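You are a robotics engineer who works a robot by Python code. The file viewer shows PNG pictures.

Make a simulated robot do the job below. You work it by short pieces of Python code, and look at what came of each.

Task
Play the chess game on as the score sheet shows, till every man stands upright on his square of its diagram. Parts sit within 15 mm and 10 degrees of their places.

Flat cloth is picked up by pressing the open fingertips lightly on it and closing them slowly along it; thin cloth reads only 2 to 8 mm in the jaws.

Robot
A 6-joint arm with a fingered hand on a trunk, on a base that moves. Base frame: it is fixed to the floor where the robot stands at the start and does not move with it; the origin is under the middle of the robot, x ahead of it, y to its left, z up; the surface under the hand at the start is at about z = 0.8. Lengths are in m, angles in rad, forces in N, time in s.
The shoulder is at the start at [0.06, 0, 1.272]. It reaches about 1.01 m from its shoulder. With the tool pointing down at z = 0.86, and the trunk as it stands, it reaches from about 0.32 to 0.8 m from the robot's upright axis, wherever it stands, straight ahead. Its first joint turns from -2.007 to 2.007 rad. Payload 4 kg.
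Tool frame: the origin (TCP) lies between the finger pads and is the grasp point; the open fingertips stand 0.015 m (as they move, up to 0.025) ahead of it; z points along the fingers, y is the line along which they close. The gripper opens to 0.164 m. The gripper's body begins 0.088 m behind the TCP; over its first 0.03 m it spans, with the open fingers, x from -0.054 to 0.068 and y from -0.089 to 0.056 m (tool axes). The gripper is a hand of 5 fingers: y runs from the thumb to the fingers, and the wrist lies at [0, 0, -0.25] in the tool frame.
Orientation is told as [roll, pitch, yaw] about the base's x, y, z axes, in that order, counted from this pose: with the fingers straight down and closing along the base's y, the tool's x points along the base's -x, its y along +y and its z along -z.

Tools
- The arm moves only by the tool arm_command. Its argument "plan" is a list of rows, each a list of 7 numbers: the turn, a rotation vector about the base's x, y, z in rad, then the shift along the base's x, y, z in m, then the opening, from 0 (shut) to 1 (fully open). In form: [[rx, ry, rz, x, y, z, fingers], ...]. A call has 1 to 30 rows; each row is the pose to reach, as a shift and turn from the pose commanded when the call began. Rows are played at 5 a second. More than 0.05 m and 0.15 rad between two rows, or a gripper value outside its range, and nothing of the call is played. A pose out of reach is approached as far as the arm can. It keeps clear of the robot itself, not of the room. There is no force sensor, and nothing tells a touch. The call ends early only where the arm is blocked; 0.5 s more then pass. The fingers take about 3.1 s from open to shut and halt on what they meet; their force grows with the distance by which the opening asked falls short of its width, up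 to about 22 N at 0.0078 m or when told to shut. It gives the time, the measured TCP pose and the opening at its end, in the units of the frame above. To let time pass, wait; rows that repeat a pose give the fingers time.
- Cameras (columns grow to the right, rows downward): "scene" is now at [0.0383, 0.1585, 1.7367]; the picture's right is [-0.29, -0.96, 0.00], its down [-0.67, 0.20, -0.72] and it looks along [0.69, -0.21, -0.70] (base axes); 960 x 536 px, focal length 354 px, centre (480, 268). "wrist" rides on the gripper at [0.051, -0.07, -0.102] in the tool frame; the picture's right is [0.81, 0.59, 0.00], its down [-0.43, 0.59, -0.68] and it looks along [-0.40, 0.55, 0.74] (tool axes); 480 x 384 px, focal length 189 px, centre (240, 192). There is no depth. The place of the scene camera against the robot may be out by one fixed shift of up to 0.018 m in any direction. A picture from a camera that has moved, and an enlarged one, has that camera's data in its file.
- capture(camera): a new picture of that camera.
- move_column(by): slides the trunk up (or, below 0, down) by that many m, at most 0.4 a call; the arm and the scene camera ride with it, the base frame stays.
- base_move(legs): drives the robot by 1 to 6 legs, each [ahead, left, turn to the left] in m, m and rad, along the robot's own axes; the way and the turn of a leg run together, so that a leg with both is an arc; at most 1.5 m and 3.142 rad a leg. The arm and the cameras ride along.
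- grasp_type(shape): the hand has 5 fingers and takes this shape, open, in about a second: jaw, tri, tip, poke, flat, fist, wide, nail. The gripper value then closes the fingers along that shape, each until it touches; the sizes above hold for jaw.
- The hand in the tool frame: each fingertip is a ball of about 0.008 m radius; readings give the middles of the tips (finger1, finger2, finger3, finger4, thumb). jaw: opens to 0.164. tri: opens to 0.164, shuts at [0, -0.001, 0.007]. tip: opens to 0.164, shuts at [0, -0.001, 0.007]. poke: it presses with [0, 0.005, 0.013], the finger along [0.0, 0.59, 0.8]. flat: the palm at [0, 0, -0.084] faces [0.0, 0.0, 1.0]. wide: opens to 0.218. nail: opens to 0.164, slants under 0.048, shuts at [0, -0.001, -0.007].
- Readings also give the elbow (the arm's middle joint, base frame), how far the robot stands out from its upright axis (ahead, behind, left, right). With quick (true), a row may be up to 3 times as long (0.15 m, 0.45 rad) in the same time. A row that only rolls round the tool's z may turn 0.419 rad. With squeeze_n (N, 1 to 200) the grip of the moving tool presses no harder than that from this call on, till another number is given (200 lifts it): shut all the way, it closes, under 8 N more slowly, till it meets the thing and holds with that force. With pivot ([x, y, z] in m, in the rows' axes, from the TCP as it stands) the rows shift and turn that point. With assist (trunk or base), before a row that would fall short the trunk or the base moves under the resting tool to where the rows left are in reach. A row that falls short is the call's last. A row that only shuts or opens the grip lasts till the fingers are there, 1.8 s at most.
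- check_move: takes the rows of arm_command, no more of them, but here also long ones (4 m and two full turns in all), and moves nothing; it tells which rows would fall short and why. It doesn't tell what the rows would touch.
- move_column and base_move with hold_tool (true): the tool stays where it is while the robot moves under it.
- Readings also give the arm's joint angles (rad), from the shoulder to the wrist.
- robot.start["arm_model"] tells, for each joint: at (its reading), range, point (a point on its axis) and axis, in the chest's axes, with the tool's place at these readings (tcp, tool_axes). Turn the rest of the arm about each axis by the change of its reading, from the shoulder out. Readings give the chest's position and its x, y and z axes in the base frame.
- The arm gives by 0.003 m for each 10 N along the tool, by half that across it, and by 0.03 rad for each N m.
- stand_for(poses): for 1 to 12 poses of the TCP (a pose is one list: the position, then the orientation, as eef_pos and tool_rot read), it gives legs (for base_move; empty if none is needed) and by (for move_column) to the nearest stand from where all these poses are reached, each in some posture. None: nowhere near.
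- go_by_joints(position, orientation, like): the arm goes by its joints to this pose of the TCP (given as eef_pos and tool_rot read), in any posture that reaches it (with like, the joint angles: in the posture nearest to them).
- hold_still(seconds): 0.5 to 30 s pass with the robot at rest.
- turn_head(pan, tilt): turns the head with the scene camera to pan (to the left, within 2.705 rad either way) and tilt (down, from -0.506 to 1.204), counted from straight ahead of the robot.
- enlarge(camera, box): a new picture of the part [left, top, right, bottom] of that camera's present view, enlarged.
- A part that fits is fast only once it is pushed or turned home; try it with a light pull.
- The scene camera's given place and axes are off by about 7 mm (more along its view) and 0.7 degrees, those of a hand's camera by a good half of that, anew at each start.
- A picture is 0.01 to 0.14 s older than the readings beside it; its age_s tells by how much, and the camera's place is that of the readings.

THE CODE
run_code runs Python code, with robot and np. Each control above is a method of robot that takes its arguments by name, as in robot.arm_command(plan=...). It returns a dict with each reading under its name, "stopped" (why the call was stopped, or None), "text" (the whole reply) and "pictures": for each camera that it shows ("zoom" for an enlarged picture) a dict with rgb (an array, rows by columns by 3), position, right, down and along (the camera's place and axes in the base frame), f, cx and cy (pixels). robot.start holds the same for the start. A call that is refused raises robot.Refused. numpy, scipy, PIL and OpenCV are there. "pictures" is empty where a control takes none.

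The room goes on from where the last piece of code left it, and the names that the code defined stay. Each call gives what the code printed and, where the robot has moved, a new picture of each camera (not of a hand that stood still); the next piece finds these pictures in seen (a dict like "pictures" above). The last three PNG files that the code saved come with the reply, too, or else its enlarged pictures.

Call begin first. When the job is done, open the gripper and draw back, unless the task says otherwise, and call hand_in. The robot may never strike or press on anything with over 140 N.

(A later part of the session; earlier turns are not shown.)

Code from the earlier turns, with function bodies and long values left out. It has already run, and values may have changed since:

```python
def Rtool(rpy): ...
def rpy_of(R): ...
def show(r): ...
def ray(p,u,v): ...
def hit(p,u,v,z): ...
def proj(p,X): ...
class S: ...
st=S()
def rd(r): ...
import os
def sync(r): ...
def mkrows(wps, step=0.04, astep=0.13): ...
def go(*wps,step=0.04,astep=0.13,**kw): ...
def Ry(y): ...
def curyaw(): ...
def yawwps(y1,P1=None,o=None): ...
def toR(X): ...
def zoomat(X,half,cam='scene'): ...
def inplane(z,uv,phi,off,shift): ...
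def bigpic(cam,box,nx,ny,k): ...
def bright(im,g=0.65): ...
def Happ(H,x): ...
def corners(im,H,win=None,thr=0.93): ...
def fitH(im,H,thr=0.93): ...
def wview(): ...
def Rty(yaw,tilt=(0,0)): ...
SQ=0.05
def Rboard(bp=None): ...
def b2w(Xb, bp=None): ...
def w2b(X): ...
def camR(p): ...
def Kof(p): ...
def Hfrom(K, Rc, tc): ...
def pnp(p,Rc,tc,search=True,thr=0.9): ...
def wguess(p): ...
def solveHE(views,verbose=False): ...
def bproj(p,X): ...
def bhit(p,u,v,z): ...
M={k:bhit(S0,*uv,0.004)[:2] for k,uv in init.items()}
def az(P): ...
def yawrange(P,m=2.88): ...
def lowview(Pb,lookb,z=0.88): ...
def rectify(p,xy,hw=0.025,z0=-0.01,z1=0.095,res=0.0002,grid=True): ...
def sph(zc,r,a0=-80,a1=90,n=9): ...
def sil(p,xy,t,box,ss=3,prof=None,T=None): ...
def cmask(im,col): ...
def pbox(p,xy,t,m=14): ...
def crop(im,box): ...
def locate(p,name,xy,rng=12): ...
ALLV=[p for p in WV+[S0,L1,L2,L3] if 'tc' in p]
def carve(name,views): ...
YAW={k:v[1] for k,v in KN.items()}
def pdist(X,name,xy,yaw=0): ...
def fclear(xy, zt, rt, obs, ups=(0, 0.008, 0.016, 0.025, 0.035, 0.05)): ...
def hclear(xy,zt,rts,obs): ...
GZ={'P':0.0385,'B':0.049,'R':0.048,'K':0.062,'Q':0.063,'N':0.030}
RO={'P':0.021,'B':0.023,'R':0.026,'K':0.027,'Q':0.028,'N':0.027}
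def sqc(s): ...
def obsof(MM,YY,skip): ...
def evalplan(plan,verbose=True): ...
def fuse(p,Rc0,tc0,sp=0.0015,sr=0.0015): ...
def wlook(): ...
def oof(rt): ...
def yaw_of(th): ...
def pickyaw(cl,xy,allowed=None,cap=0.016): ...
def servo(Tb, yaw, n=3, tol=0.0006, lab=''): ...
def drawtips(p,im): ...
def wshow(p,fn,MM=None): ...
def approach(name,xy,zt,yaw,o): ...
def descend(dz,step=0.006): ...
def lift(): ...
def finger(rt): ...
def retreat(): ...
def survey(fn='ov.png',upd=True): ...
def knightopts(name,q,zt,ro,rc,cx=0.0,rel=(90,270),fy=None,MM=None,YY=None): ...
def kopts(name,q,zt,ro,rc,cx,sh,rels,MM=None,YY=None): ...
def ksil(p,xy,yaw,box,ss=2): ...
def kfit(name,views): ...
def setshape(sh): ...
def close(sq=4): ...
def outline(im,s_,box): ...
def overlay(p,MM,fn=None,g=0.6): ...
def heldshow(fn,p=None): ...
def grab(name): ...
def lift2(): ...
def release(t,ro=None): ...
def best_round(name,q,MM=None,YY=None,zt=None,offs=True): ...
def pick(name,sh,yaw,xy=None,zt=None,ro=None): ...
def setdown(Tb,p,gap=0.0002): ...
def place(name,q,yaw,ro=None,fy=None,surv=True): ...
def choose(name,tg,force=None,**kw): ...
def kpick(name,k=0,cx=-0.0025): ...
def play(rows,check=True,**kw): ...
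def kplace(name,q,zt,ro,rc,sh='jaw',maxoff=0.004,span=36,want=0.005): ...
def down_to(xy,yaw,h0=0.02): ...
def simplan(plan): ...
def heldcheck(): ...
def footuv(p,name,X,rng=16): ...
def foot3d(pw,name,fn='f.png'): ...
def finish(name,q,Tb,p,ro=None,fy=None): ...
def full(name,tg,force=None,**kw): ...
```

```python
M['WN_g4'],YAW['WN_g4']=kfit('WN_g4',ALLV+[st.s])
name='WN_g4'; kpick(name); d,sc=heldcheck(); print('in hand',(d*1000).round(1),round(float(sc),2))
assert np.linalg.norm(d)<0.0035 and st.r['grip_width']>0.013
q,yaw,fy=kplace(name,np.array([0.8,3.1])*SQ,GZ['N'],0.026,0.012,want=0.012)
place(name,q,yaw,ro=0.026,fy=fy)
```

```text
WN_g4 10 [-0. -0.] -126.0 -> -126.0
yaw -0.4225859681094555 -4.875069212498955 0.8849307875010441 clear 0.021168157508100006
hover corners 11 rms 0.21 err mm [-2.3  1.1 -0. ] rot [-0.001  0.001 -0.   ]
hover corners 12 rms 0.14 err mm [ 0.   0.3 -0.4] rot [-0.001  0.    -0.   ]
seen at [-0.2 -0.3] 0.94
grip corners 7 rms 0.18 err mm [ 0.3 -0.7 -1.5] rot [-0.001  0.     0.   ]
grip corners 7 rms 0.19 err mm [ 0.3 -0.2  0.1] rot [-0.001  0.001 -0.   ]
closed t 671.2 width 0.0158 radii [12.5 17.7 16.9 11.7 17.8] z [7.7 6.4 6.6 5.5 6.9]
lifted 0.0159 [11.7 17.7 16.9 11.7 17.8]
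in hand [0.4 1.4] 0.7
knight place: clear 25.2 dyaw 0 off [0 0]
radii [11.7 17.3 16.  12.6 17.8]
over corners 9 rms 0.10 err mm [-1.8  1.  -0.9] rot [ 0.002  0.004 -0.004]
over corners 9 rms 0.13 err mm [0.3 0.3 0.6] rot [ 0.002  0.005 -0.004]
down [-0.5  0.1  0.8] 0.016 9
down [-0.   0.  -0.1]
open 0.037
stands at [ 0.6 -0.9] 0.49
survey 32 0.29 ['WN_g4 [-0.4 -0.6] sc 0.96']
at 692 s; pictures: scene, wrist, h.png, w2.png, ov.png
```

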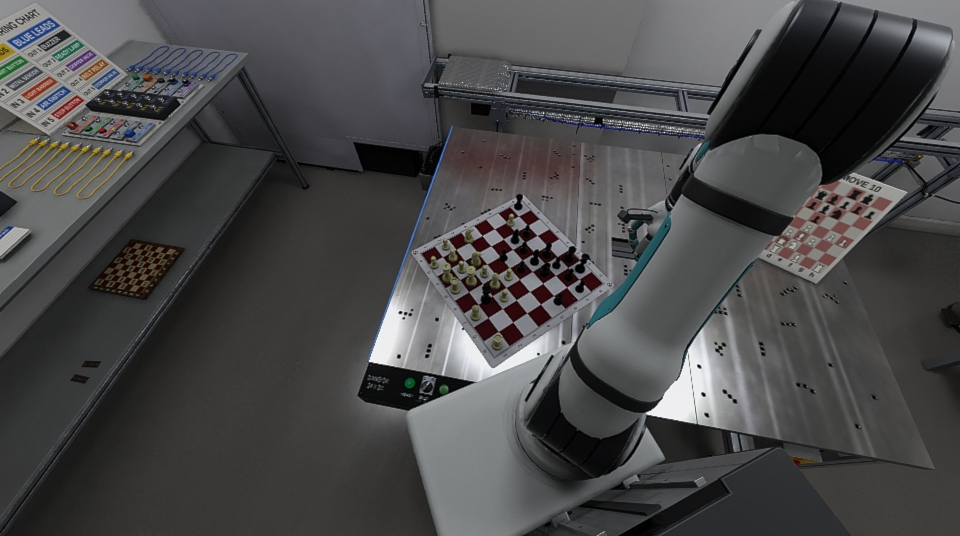

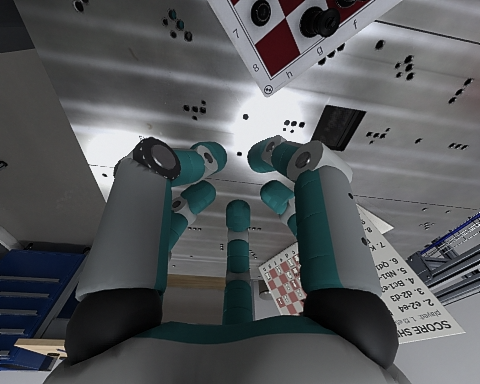

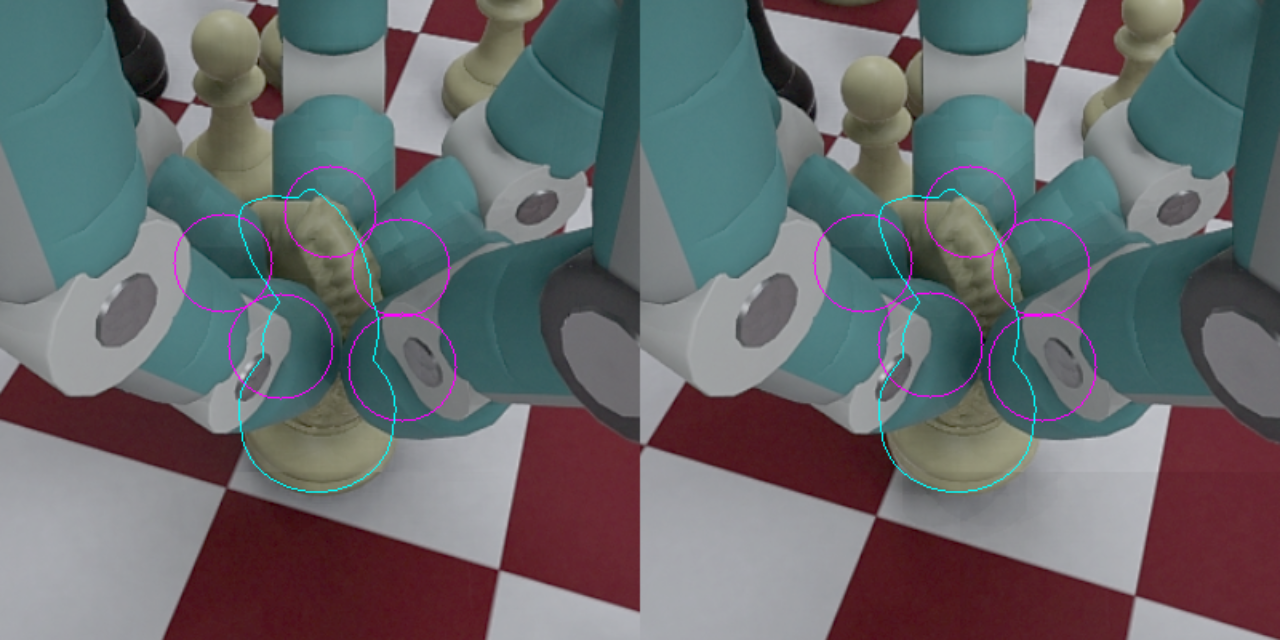

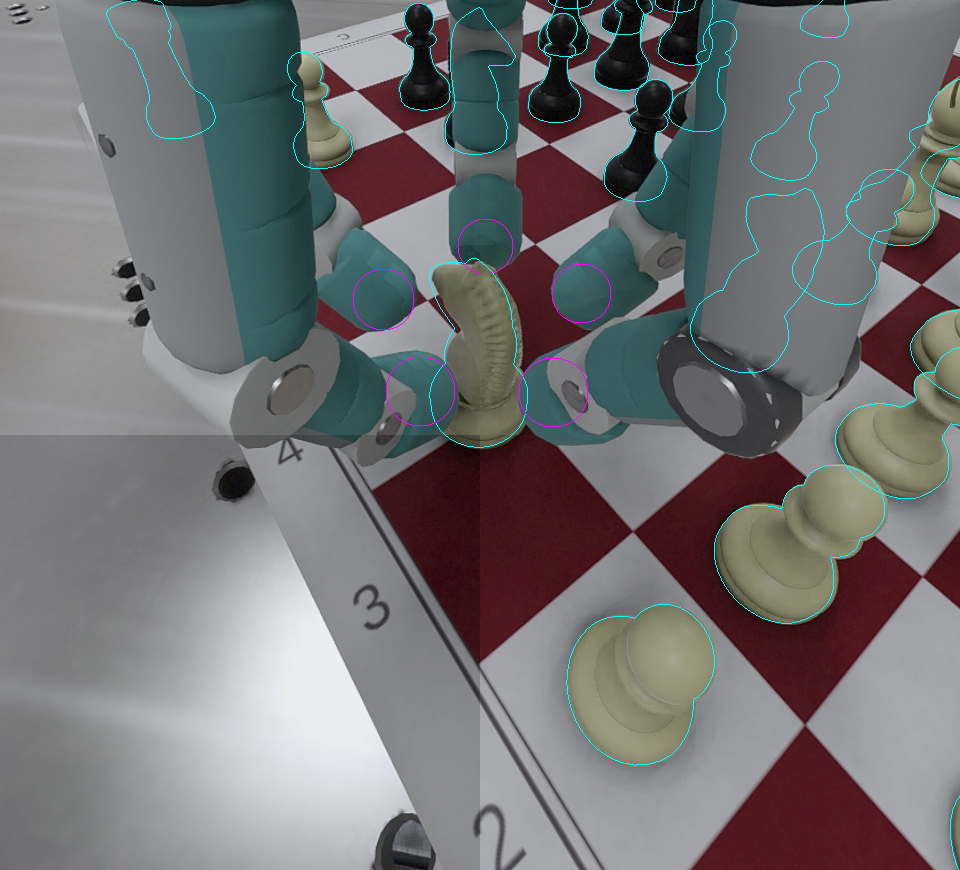

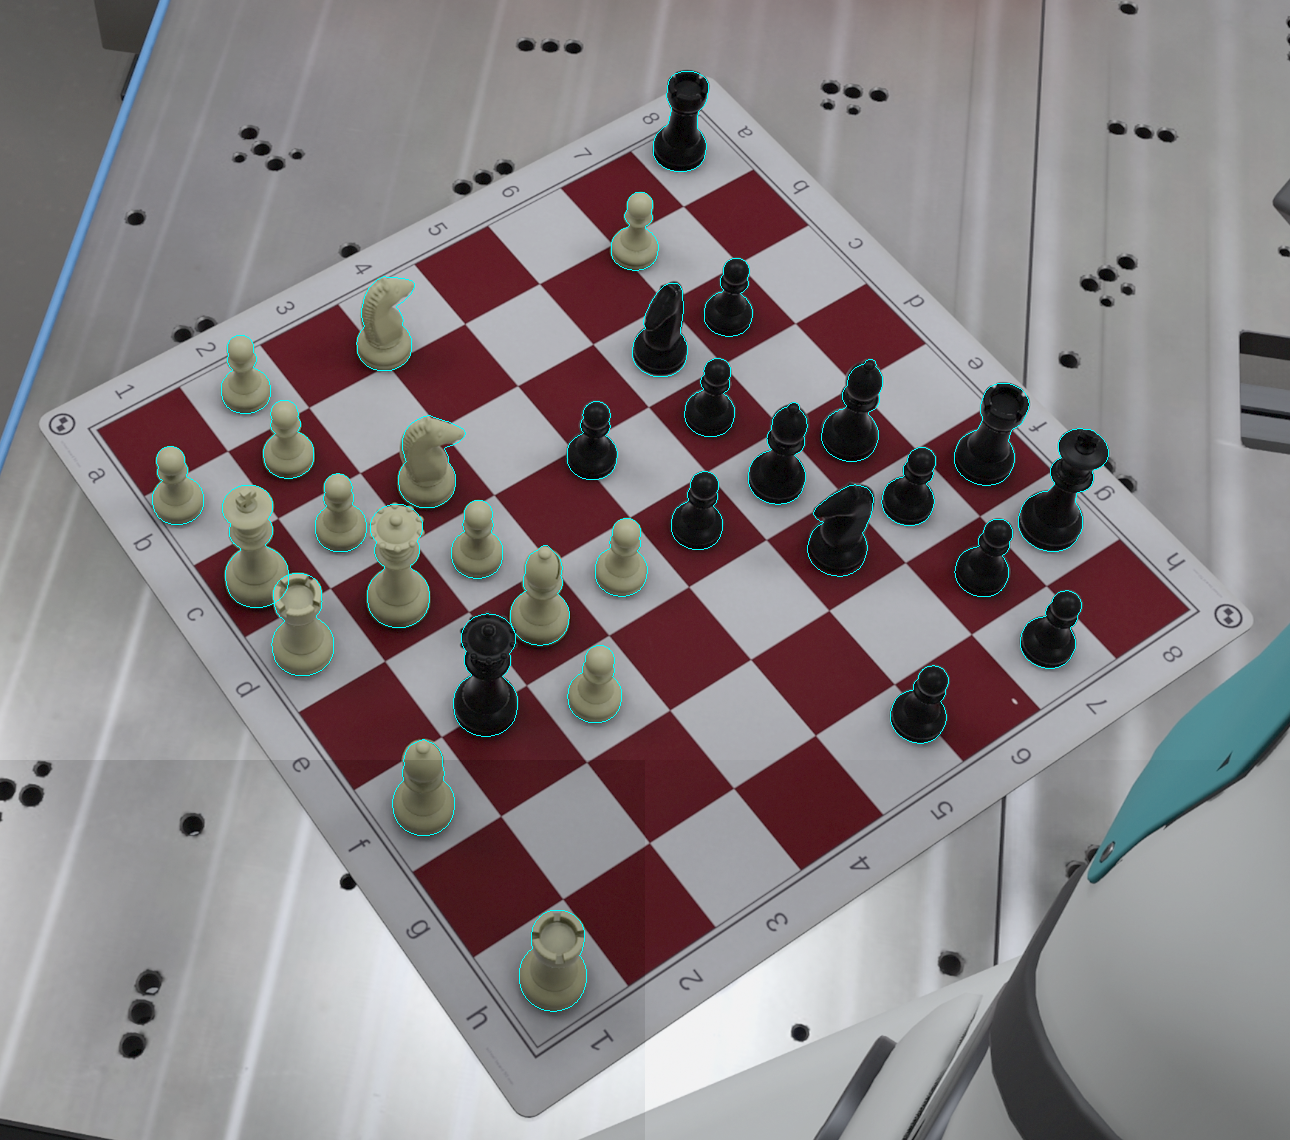

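```python
full('WP_b7','g4')
```

```text
WP_b7 g4 jaw clear 19.9 30.0 off [0. 0.]
hover corners 6 rms 0.19 err mm [-0.7  1.4  0.2] rot [ 0.     0.004 -0.002]
hover corners 6 rms 0.05 err mm [ 0.6 -0.6 -0.7] rot [-0.     0.006 -0.002]
hover corners 6 rms 0.05 err mm [-0.6 -0.7  0.4] rot [-0.004 -0.004 -0.002]
hover corners 6 rms 0.07 err mm [-0.5 -0.5 -0.4] rot [-0.003 -0.004 -0.002]
seen at [ 0.2 -0.2] 0.59
grip corners 4 rms 0.08 err mm [-0.1  0.3  0.4] rot [-0.003 -0.005 -0.001]
closed t 702.5 width 0.0093 radii [14.2 15.6 13.6 12.  12.3] z [5.8 6.1 6.9 6.9 6.9]
lifted 0.0092 [14.2 15.6 13.6 12.  12.3]
in hand [-1.8  0.6] 0.45
radii [14.2 15.6 12.6 11.1 12. ]
over corners 11 rms 0.12 err mm [-1.8  1.  -0.4] rot [ 0.002  0.002 -0.007]
over corners 11 rms 0.11 err mm [0.3 0.2 0.2] rot [ 0.002 -0.     0.002]
down [-0.9  0.7  0.7] 0.0098 9
open 0.0263
stands at [-1.7  3.2] 0.57
survey 32 0.29 ['WP_b7 [-1.9  3.4] sc 0.97']
at 719 s; pictures: scene, wrist, h.png, w2.png, ov.png
```

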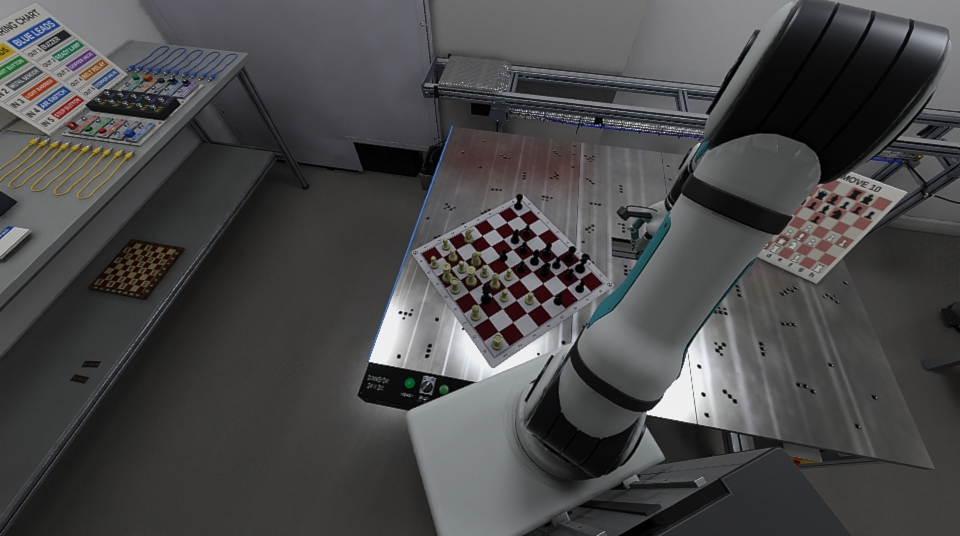

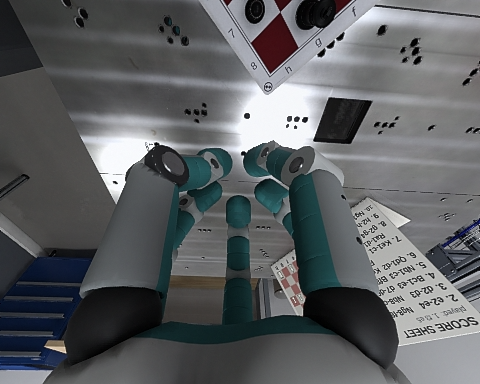

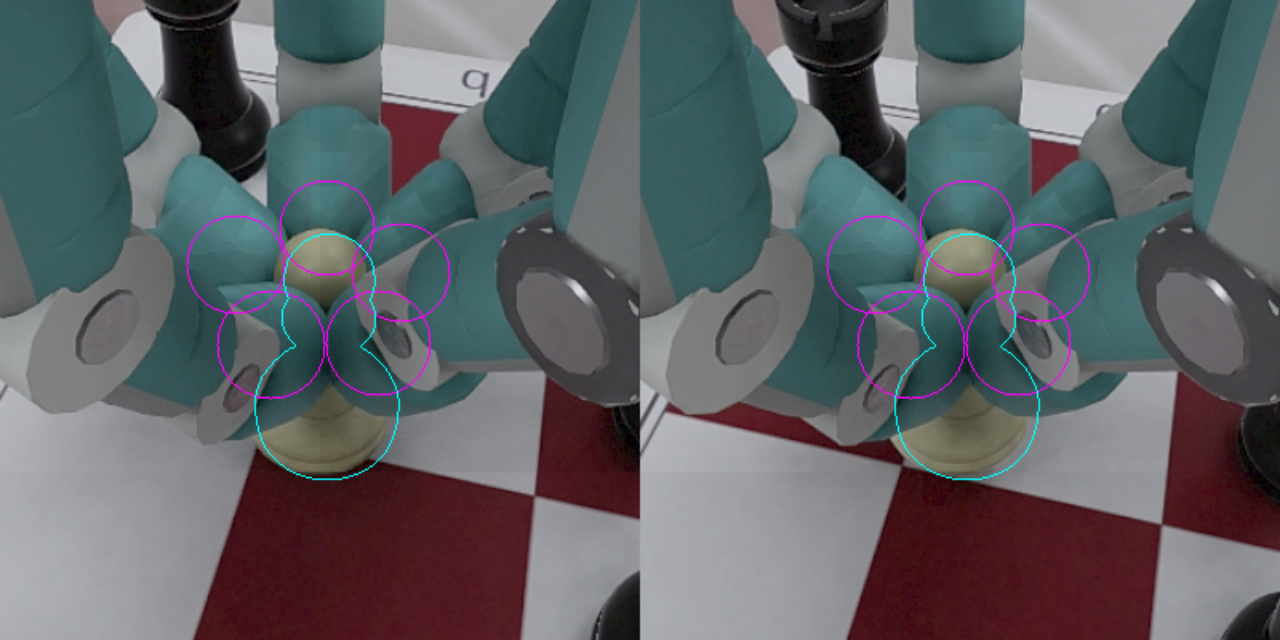

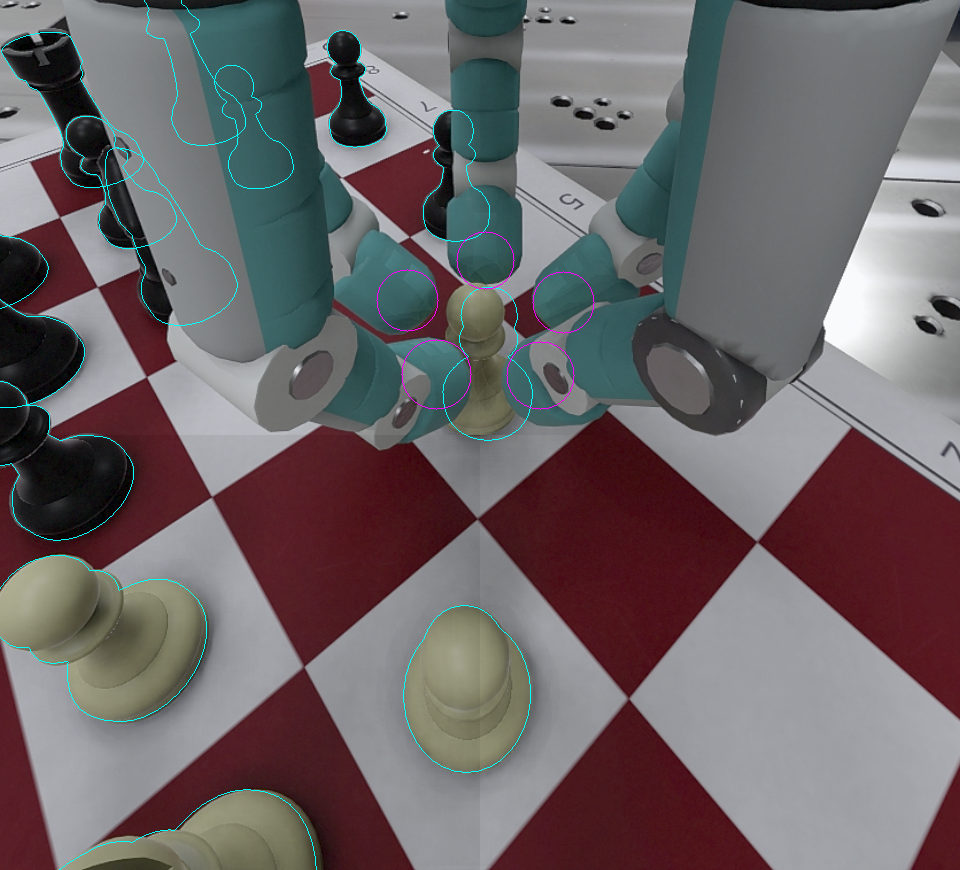

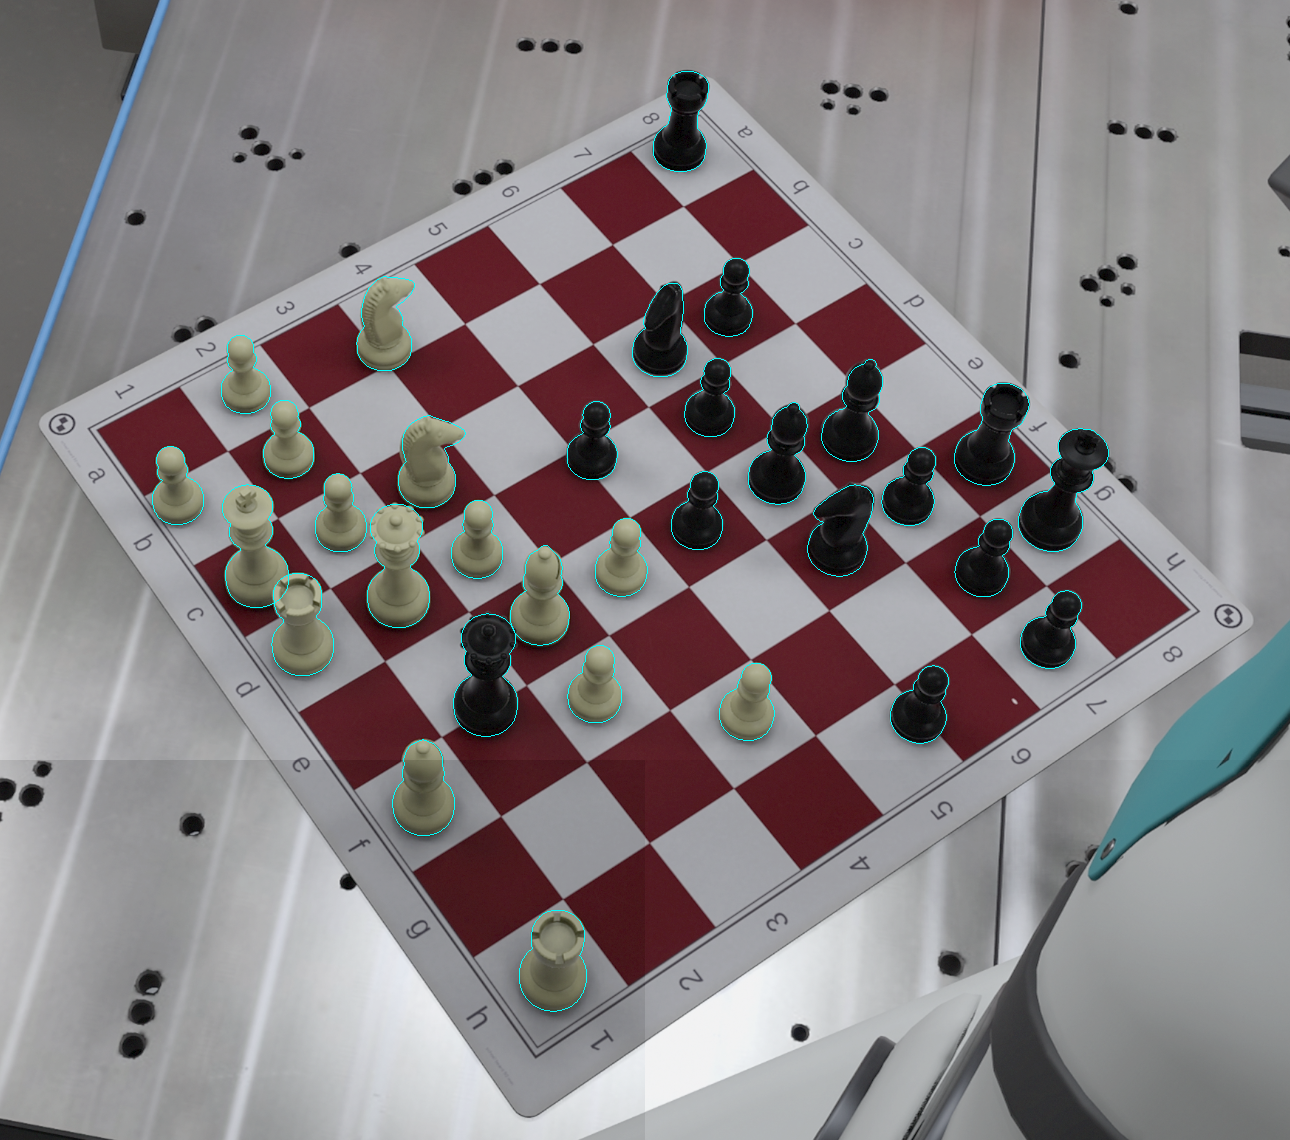

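```python
RO['P']=0.023
full('BP_g6','a6')
for f in ['h.png','w2.png','w1.png']:
    if os.path.exists(f): os.remove(f)
```

```text
BP_g6 a6 jaw clear 30.0 30.0 off [0. 0.]
hover corners 8 rms 0.22 err mm [-0.5  2.2 -1.4] rot [ 0.    -0.002  0.   ]
hover corners 8 rms 0.21 err mm [ 0.3 -0.8  0.4] rot [ 0.002 -0.001  0.   ]
hover corners 8 rms 0.22 err mm [-0.7  0.1 -0.7] rot [ 0.001 -0.001  0.   ]
hover corners 8 rms 0.22 err mm [-0.5  0.4  0.9] rot [ 0.    -0.001  0.   ]
seen at [ 0.  -0.1] 0.51
grip corners 7 rms 0.23 err mm [-1.2 -0.1  1.4] rot [ 0.001 -0.001  0.   ]
grip corners 7 rms 0.24 err mm [-0.5  0.8 -0.6] rot [ 0.001 -0.001  0.   ]
closed t 728.6 width 0.0093 radii [12.2 13.5 13.9 14.  12.7] z [6.5 7.3 7.  7.2 7.7]
lifted 0.0093 [12.2 13.5 13.9 14.  12.7]
in hand [0.8 0.2] 0.22
radii [13.2 13.5 12.4 14.  13.3]
over corners 6 rms 0.18 err mm [-1.5  1.4 -0.5] rot [-0.003  0.003 -0.002]
over corners 6 rms 0.16 err mm [-0.2 -0.5 -0.3] rot [-0.004  0.004 -0.003]
down [-0.2  0.3  0.2] 0.008 6
open 0.0299
stands at [0.2 0.7] 0.56
survey 32 0.28 ['BP_g6 [0.4 0.7] sc 0.95']
at 747 s; pictures: scene, wrist, ov.png
```

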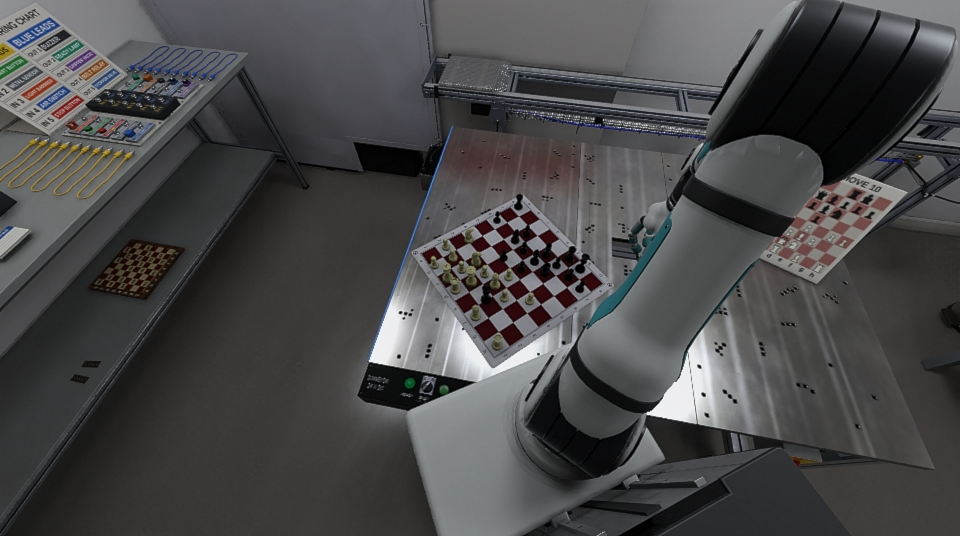

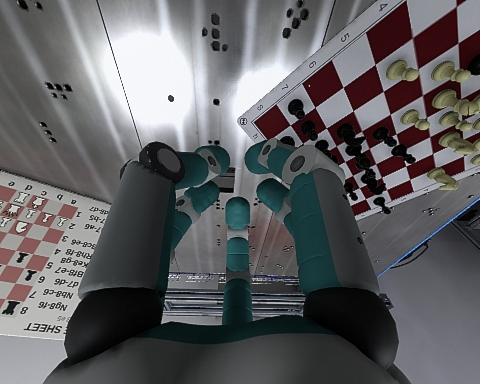

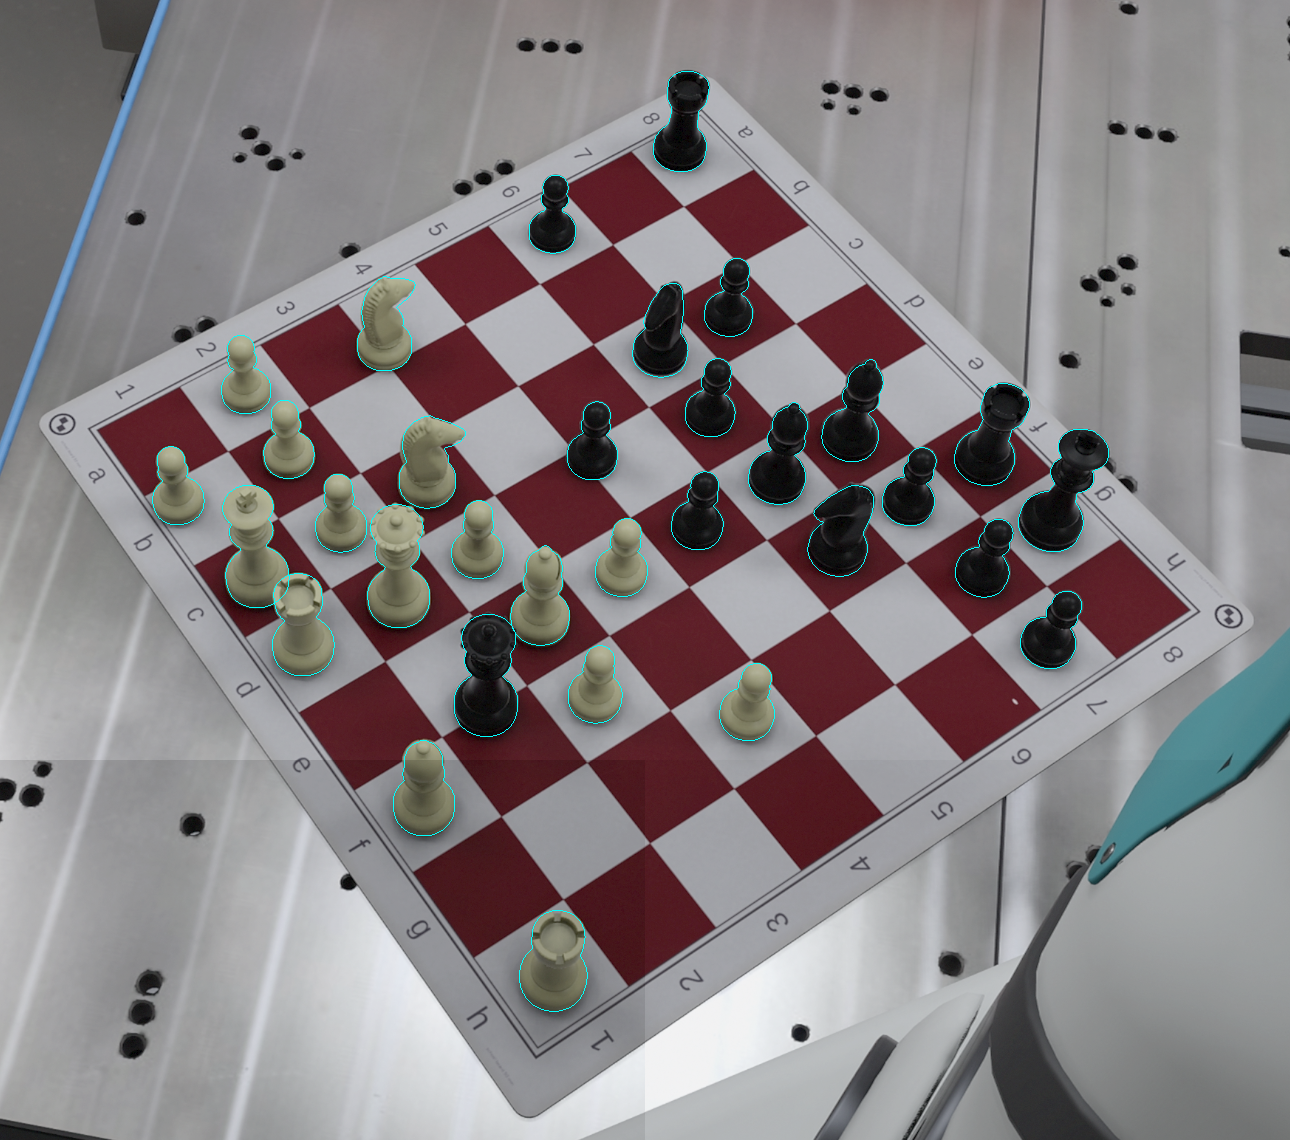

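```python
full('WP_b1','h4')
for f in ['w2.png','w1.png']:
    if os.path.exists(f): os.remove(f)
```

```text
WP_b1 h4 tri clear 16.1 24.6 off [0. 0.]
hover corners 6 rms 0.31 err mm [-1.2  0.9  0.1] rot [ 0.006  0.003 -0.002]
hover corners 7 rms 0.31 err mm [-0.4  0.5  0.1] rot [-0.003 -0.002 -0.002]
seen at [ 0.3 -0.1] 0.9
grip corners 3 rms 0.09 err mm [ 0.9  0.5 -1.5] rot [-0.004 -0.001 -0.002]
grip corners 3 rms 0.05 err mm [-0.3  0.3  1. ] rot [-0.004 -0.004 -0.002]
closed t 757.8 width 0.0093 radii [102.7  13.6  15.  103.6  11. ] z [0.3 6.5 7.4 1.  6. ]
lifted 0.0093 [102.7  13.6  15.  103.6  11. ]
in hand [0.4 0.5] 0.51
radii [102.7  13.6  14.5 103.6  11.9]
over corners 7 rms 0.13 err mm [-1.3 -0.1 -1.2] rot [ 0.004  0.002 -0.005]
over corners 7 rms 0.15 err mm [0.2 0.5 0.5] rot [ 0.004  0.002 -0.005]
down [ 0.6 -1.2  0.4] 0.0107 6
open 0.0285
stands at [ 2.2 -0.5] 0.71
survey 32 0.26 ['WP_b1 [ 2.  -0.3] sc 0.92']
at 775 s; pictures: scene, wrist, h.png, ov.png
```

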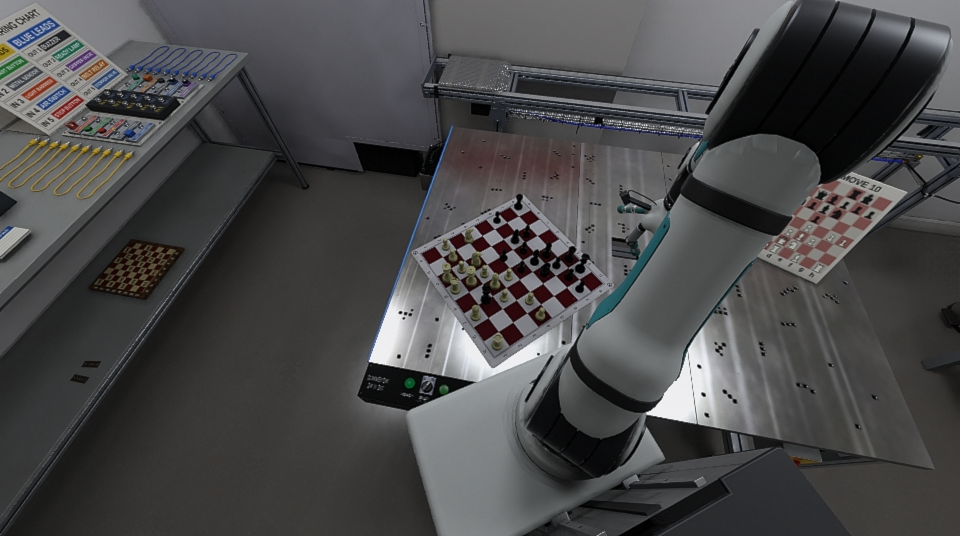

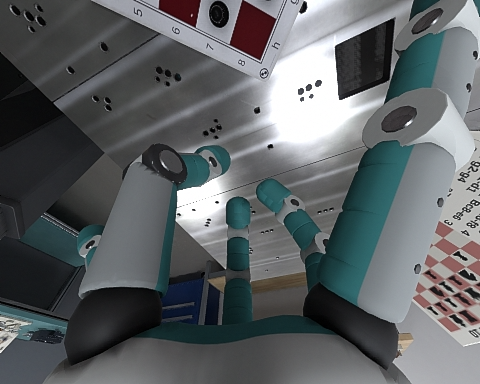

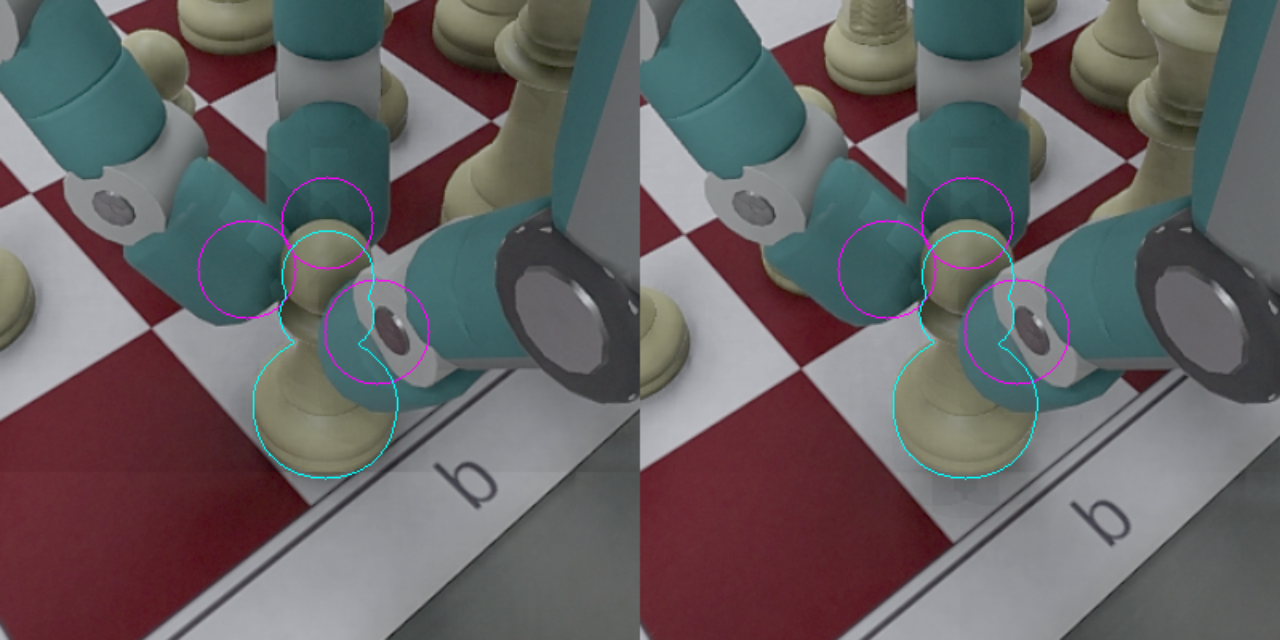

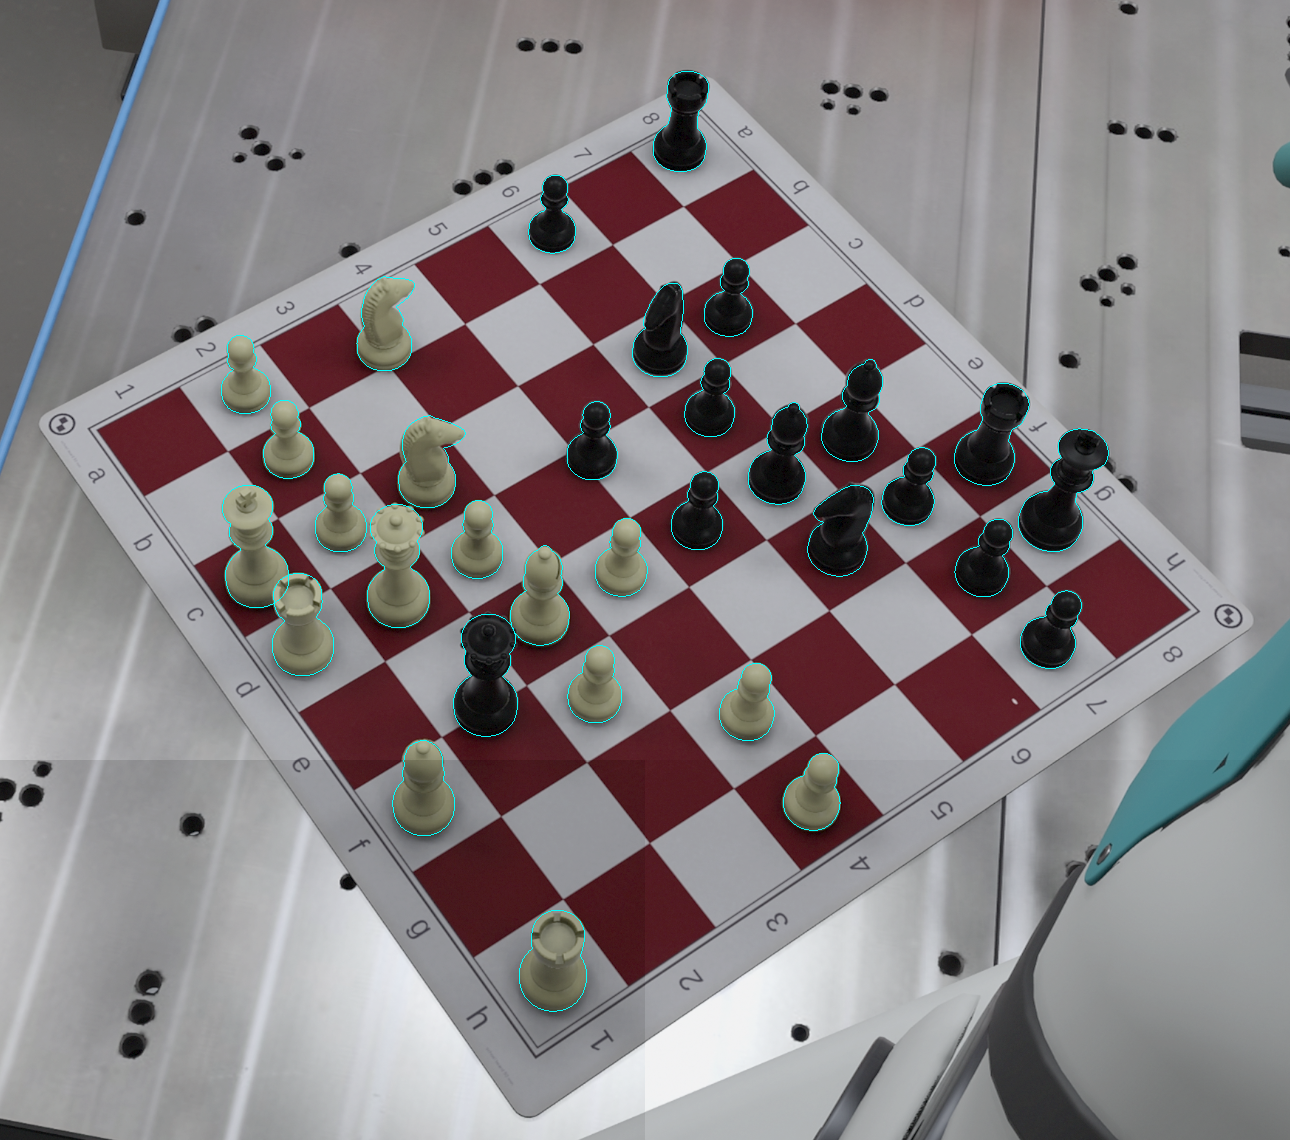

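```python
full('BP_h8','b5')
for f in ['w2.png','w1.png','h.png']:
    if os.path.exists(f): os.remove(f)
simplan([('BQ',(7.0,5.0)),('WN_g4','e2'),('BQ','d7')])
simplan([('BQ',(2.8,4.0)),('WN_g4','e2'),('BQ','d7')])
```

```text
BP_h8 b5 jaw clear 18.2 16.8 off [0. 0.]
hover corners 13 rms 0.23 err mm [-2.3  0.3 -2. ] rot [ 0.005 -0.    -0.007]
hover corners 12 rms 0.17 err mm [0.7 0.8 0.3] rot [ 0.005 -0.001  0.001]
hover corners 12 rms 0.18 err mm [-0.1  0.2  0. ] rot [ 0.005 -0.     0.001]
seen at [-0.6 -0.3] 0.51
grip corners 8 rms 0.17 err mm [-0.3 -0.9  0.5] rot [ 0.005 -0.001  0.002]
grip corners 9 rms 0.15 err mm [-0.   0.2  0.2] rot [ 0.005 -0.     0.001]
closed t 785.9 width 0.0059 radii [13.1 13.  12.  12.6 12.3] z [6.  7.5 8.  6.6 9.1]
lifted 0.0059 [13.1 13.  12.  12.6 12.3]
Traceback (most recent call last):
  File "code74", line 1, in <module>
    full('BP_h8','b5')
    ~~~~^^^^^^^^^^^^^^
  File "code68", line 4, in full
    pick(name,b['sh'],b['y1'],zt=b['zt'])
    ~~~~^^^^^^^^^^^^^^^^^^^^^^^^^^^^^^^^^
  File "code42", line 10, in pick
    if st.r['grip_width']<0.006: raise RuntimeError('empty grip')
                                 ^^^^^^^^^^^^^^^^^^^^^^^^^^^^^^^^
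RuntimeError: empty grip
at 787 s; pictures: scene, wrist, w1.png, h.png
```

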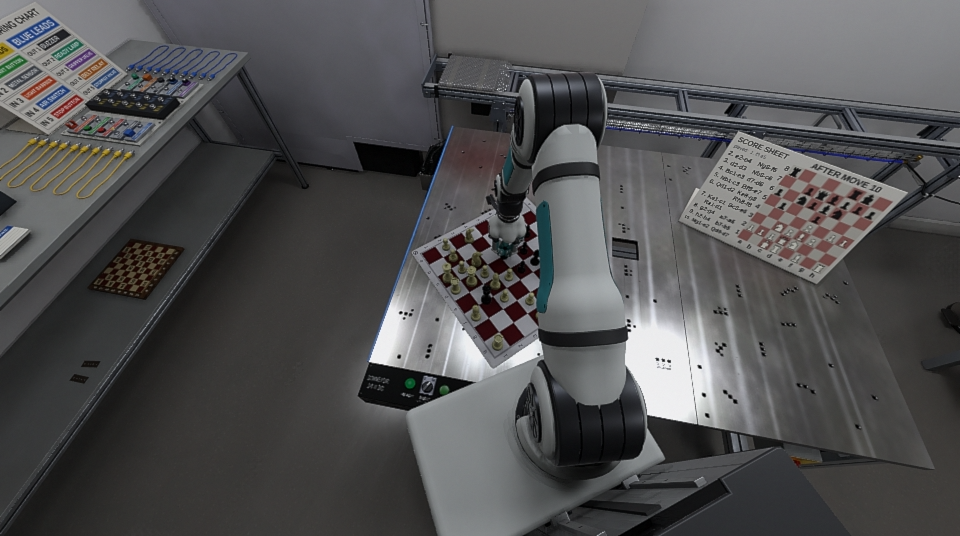

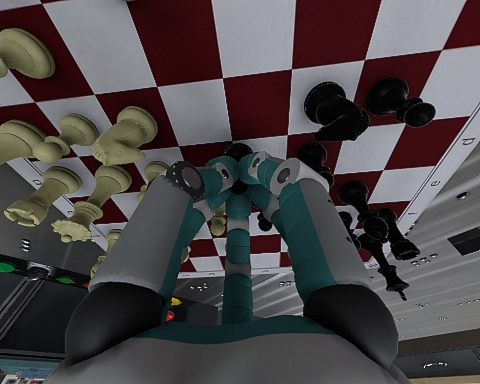

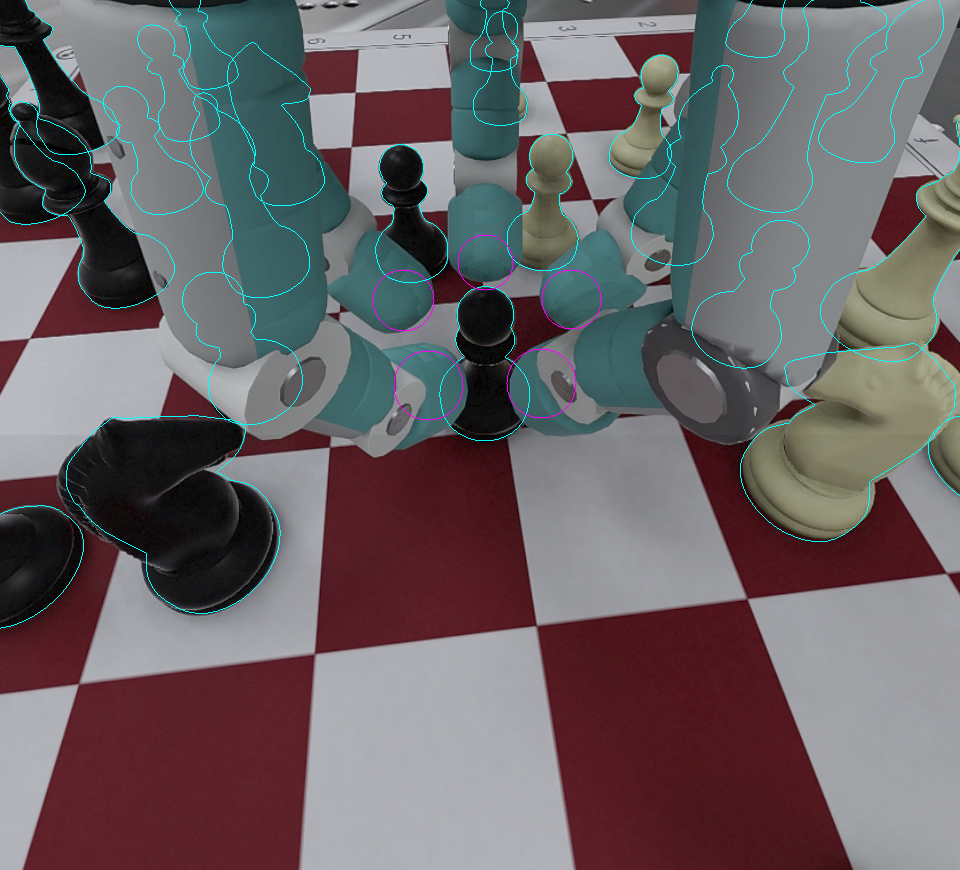

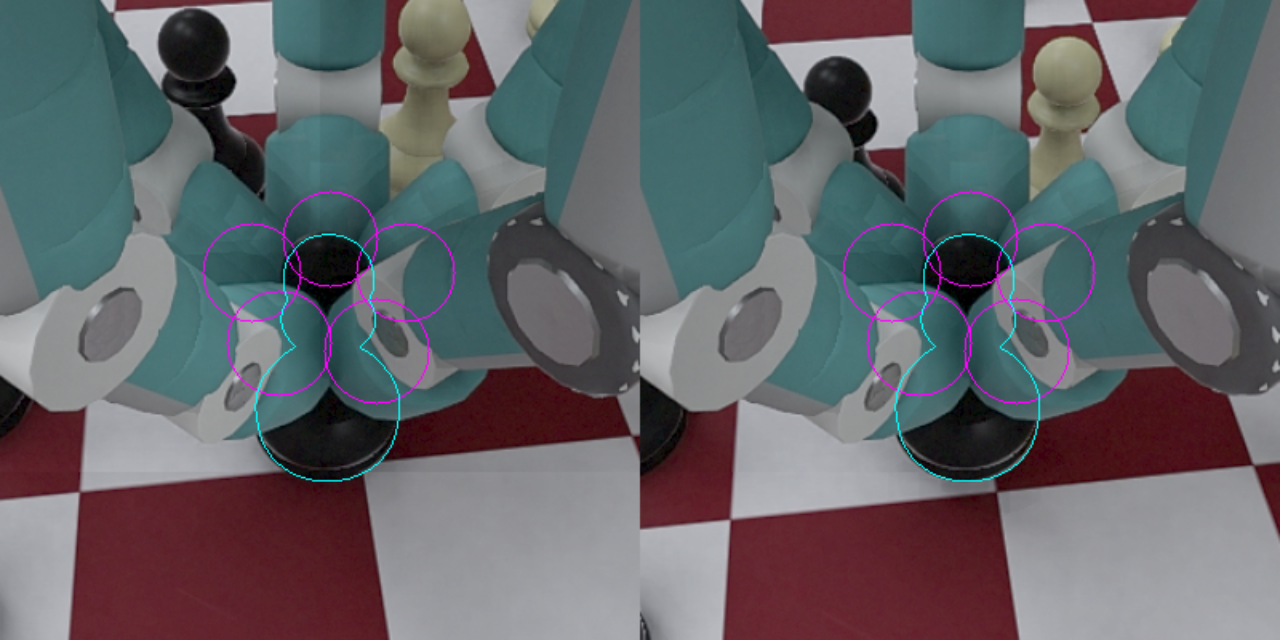

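```python
name='BP_h8'; b=choose(name,'b5',force='jaw'); place(name,b['q'],b['y2'])
simplan([('BQ',(7.0,5.0)),('WN_g4','e2'),('BQ','d7')])
simplan([('BQ',(2.9,4.0)),('WN_g4','e2'),('BQ','d7')])
```

```text
BP_h8 b5 jaw clear 18.2 16.8 off [0. 0.]
radii [13.3 12.4 12.  12.6 12.3]
over corners 8 rms 0.16 err mm [-1.4  0.5 -0.7] rot [ 0.003  0.007 -0.002]
over corners 8 rms 0.20 err mm [-0.   0.3  0.2] rot [-0.001 -0.003 -0.002]
down [ 0.2 -0.8  0.5] 0.0062 8
open 0.0303
stands at [-1.5  0.4] 0.41
survey 32 0.27 ['BP_h8 [-1.3  0.3] sc 0.95']
BQ (7.0, 5.0) {'jaw': (9.0, 30.0), 'tri': (16.5, 27.6)}
WN_g4 jaw z 0.044 rel 180 pick [26, 26, 27, 29, 30] place [-8, -10, -10, -10, -10, -9, -6, -2, 3, 4, 0, -4, -8]
BQ d7 {'jaw': (30.0, 10.0), 'tri': (27.6, 9.0)}
BQ (2.9, 4.0) {'jaw': (9.0, 27.7), 'tri': (16.5, 16.4)}
WN_g4 jaw z 0.044 rel 180 pick [26, 26, 27, 29, 30] place [-8, -10, -10, -10, -10, -9, -6, -2, 3, 4, 0, -4, -8]
BQ d7 {'jaw': (27.7, 10.0), 'tri': (16.4, 9.0)}
at 803 s; pictures: scene, wrist, w2.png, ov.png
```

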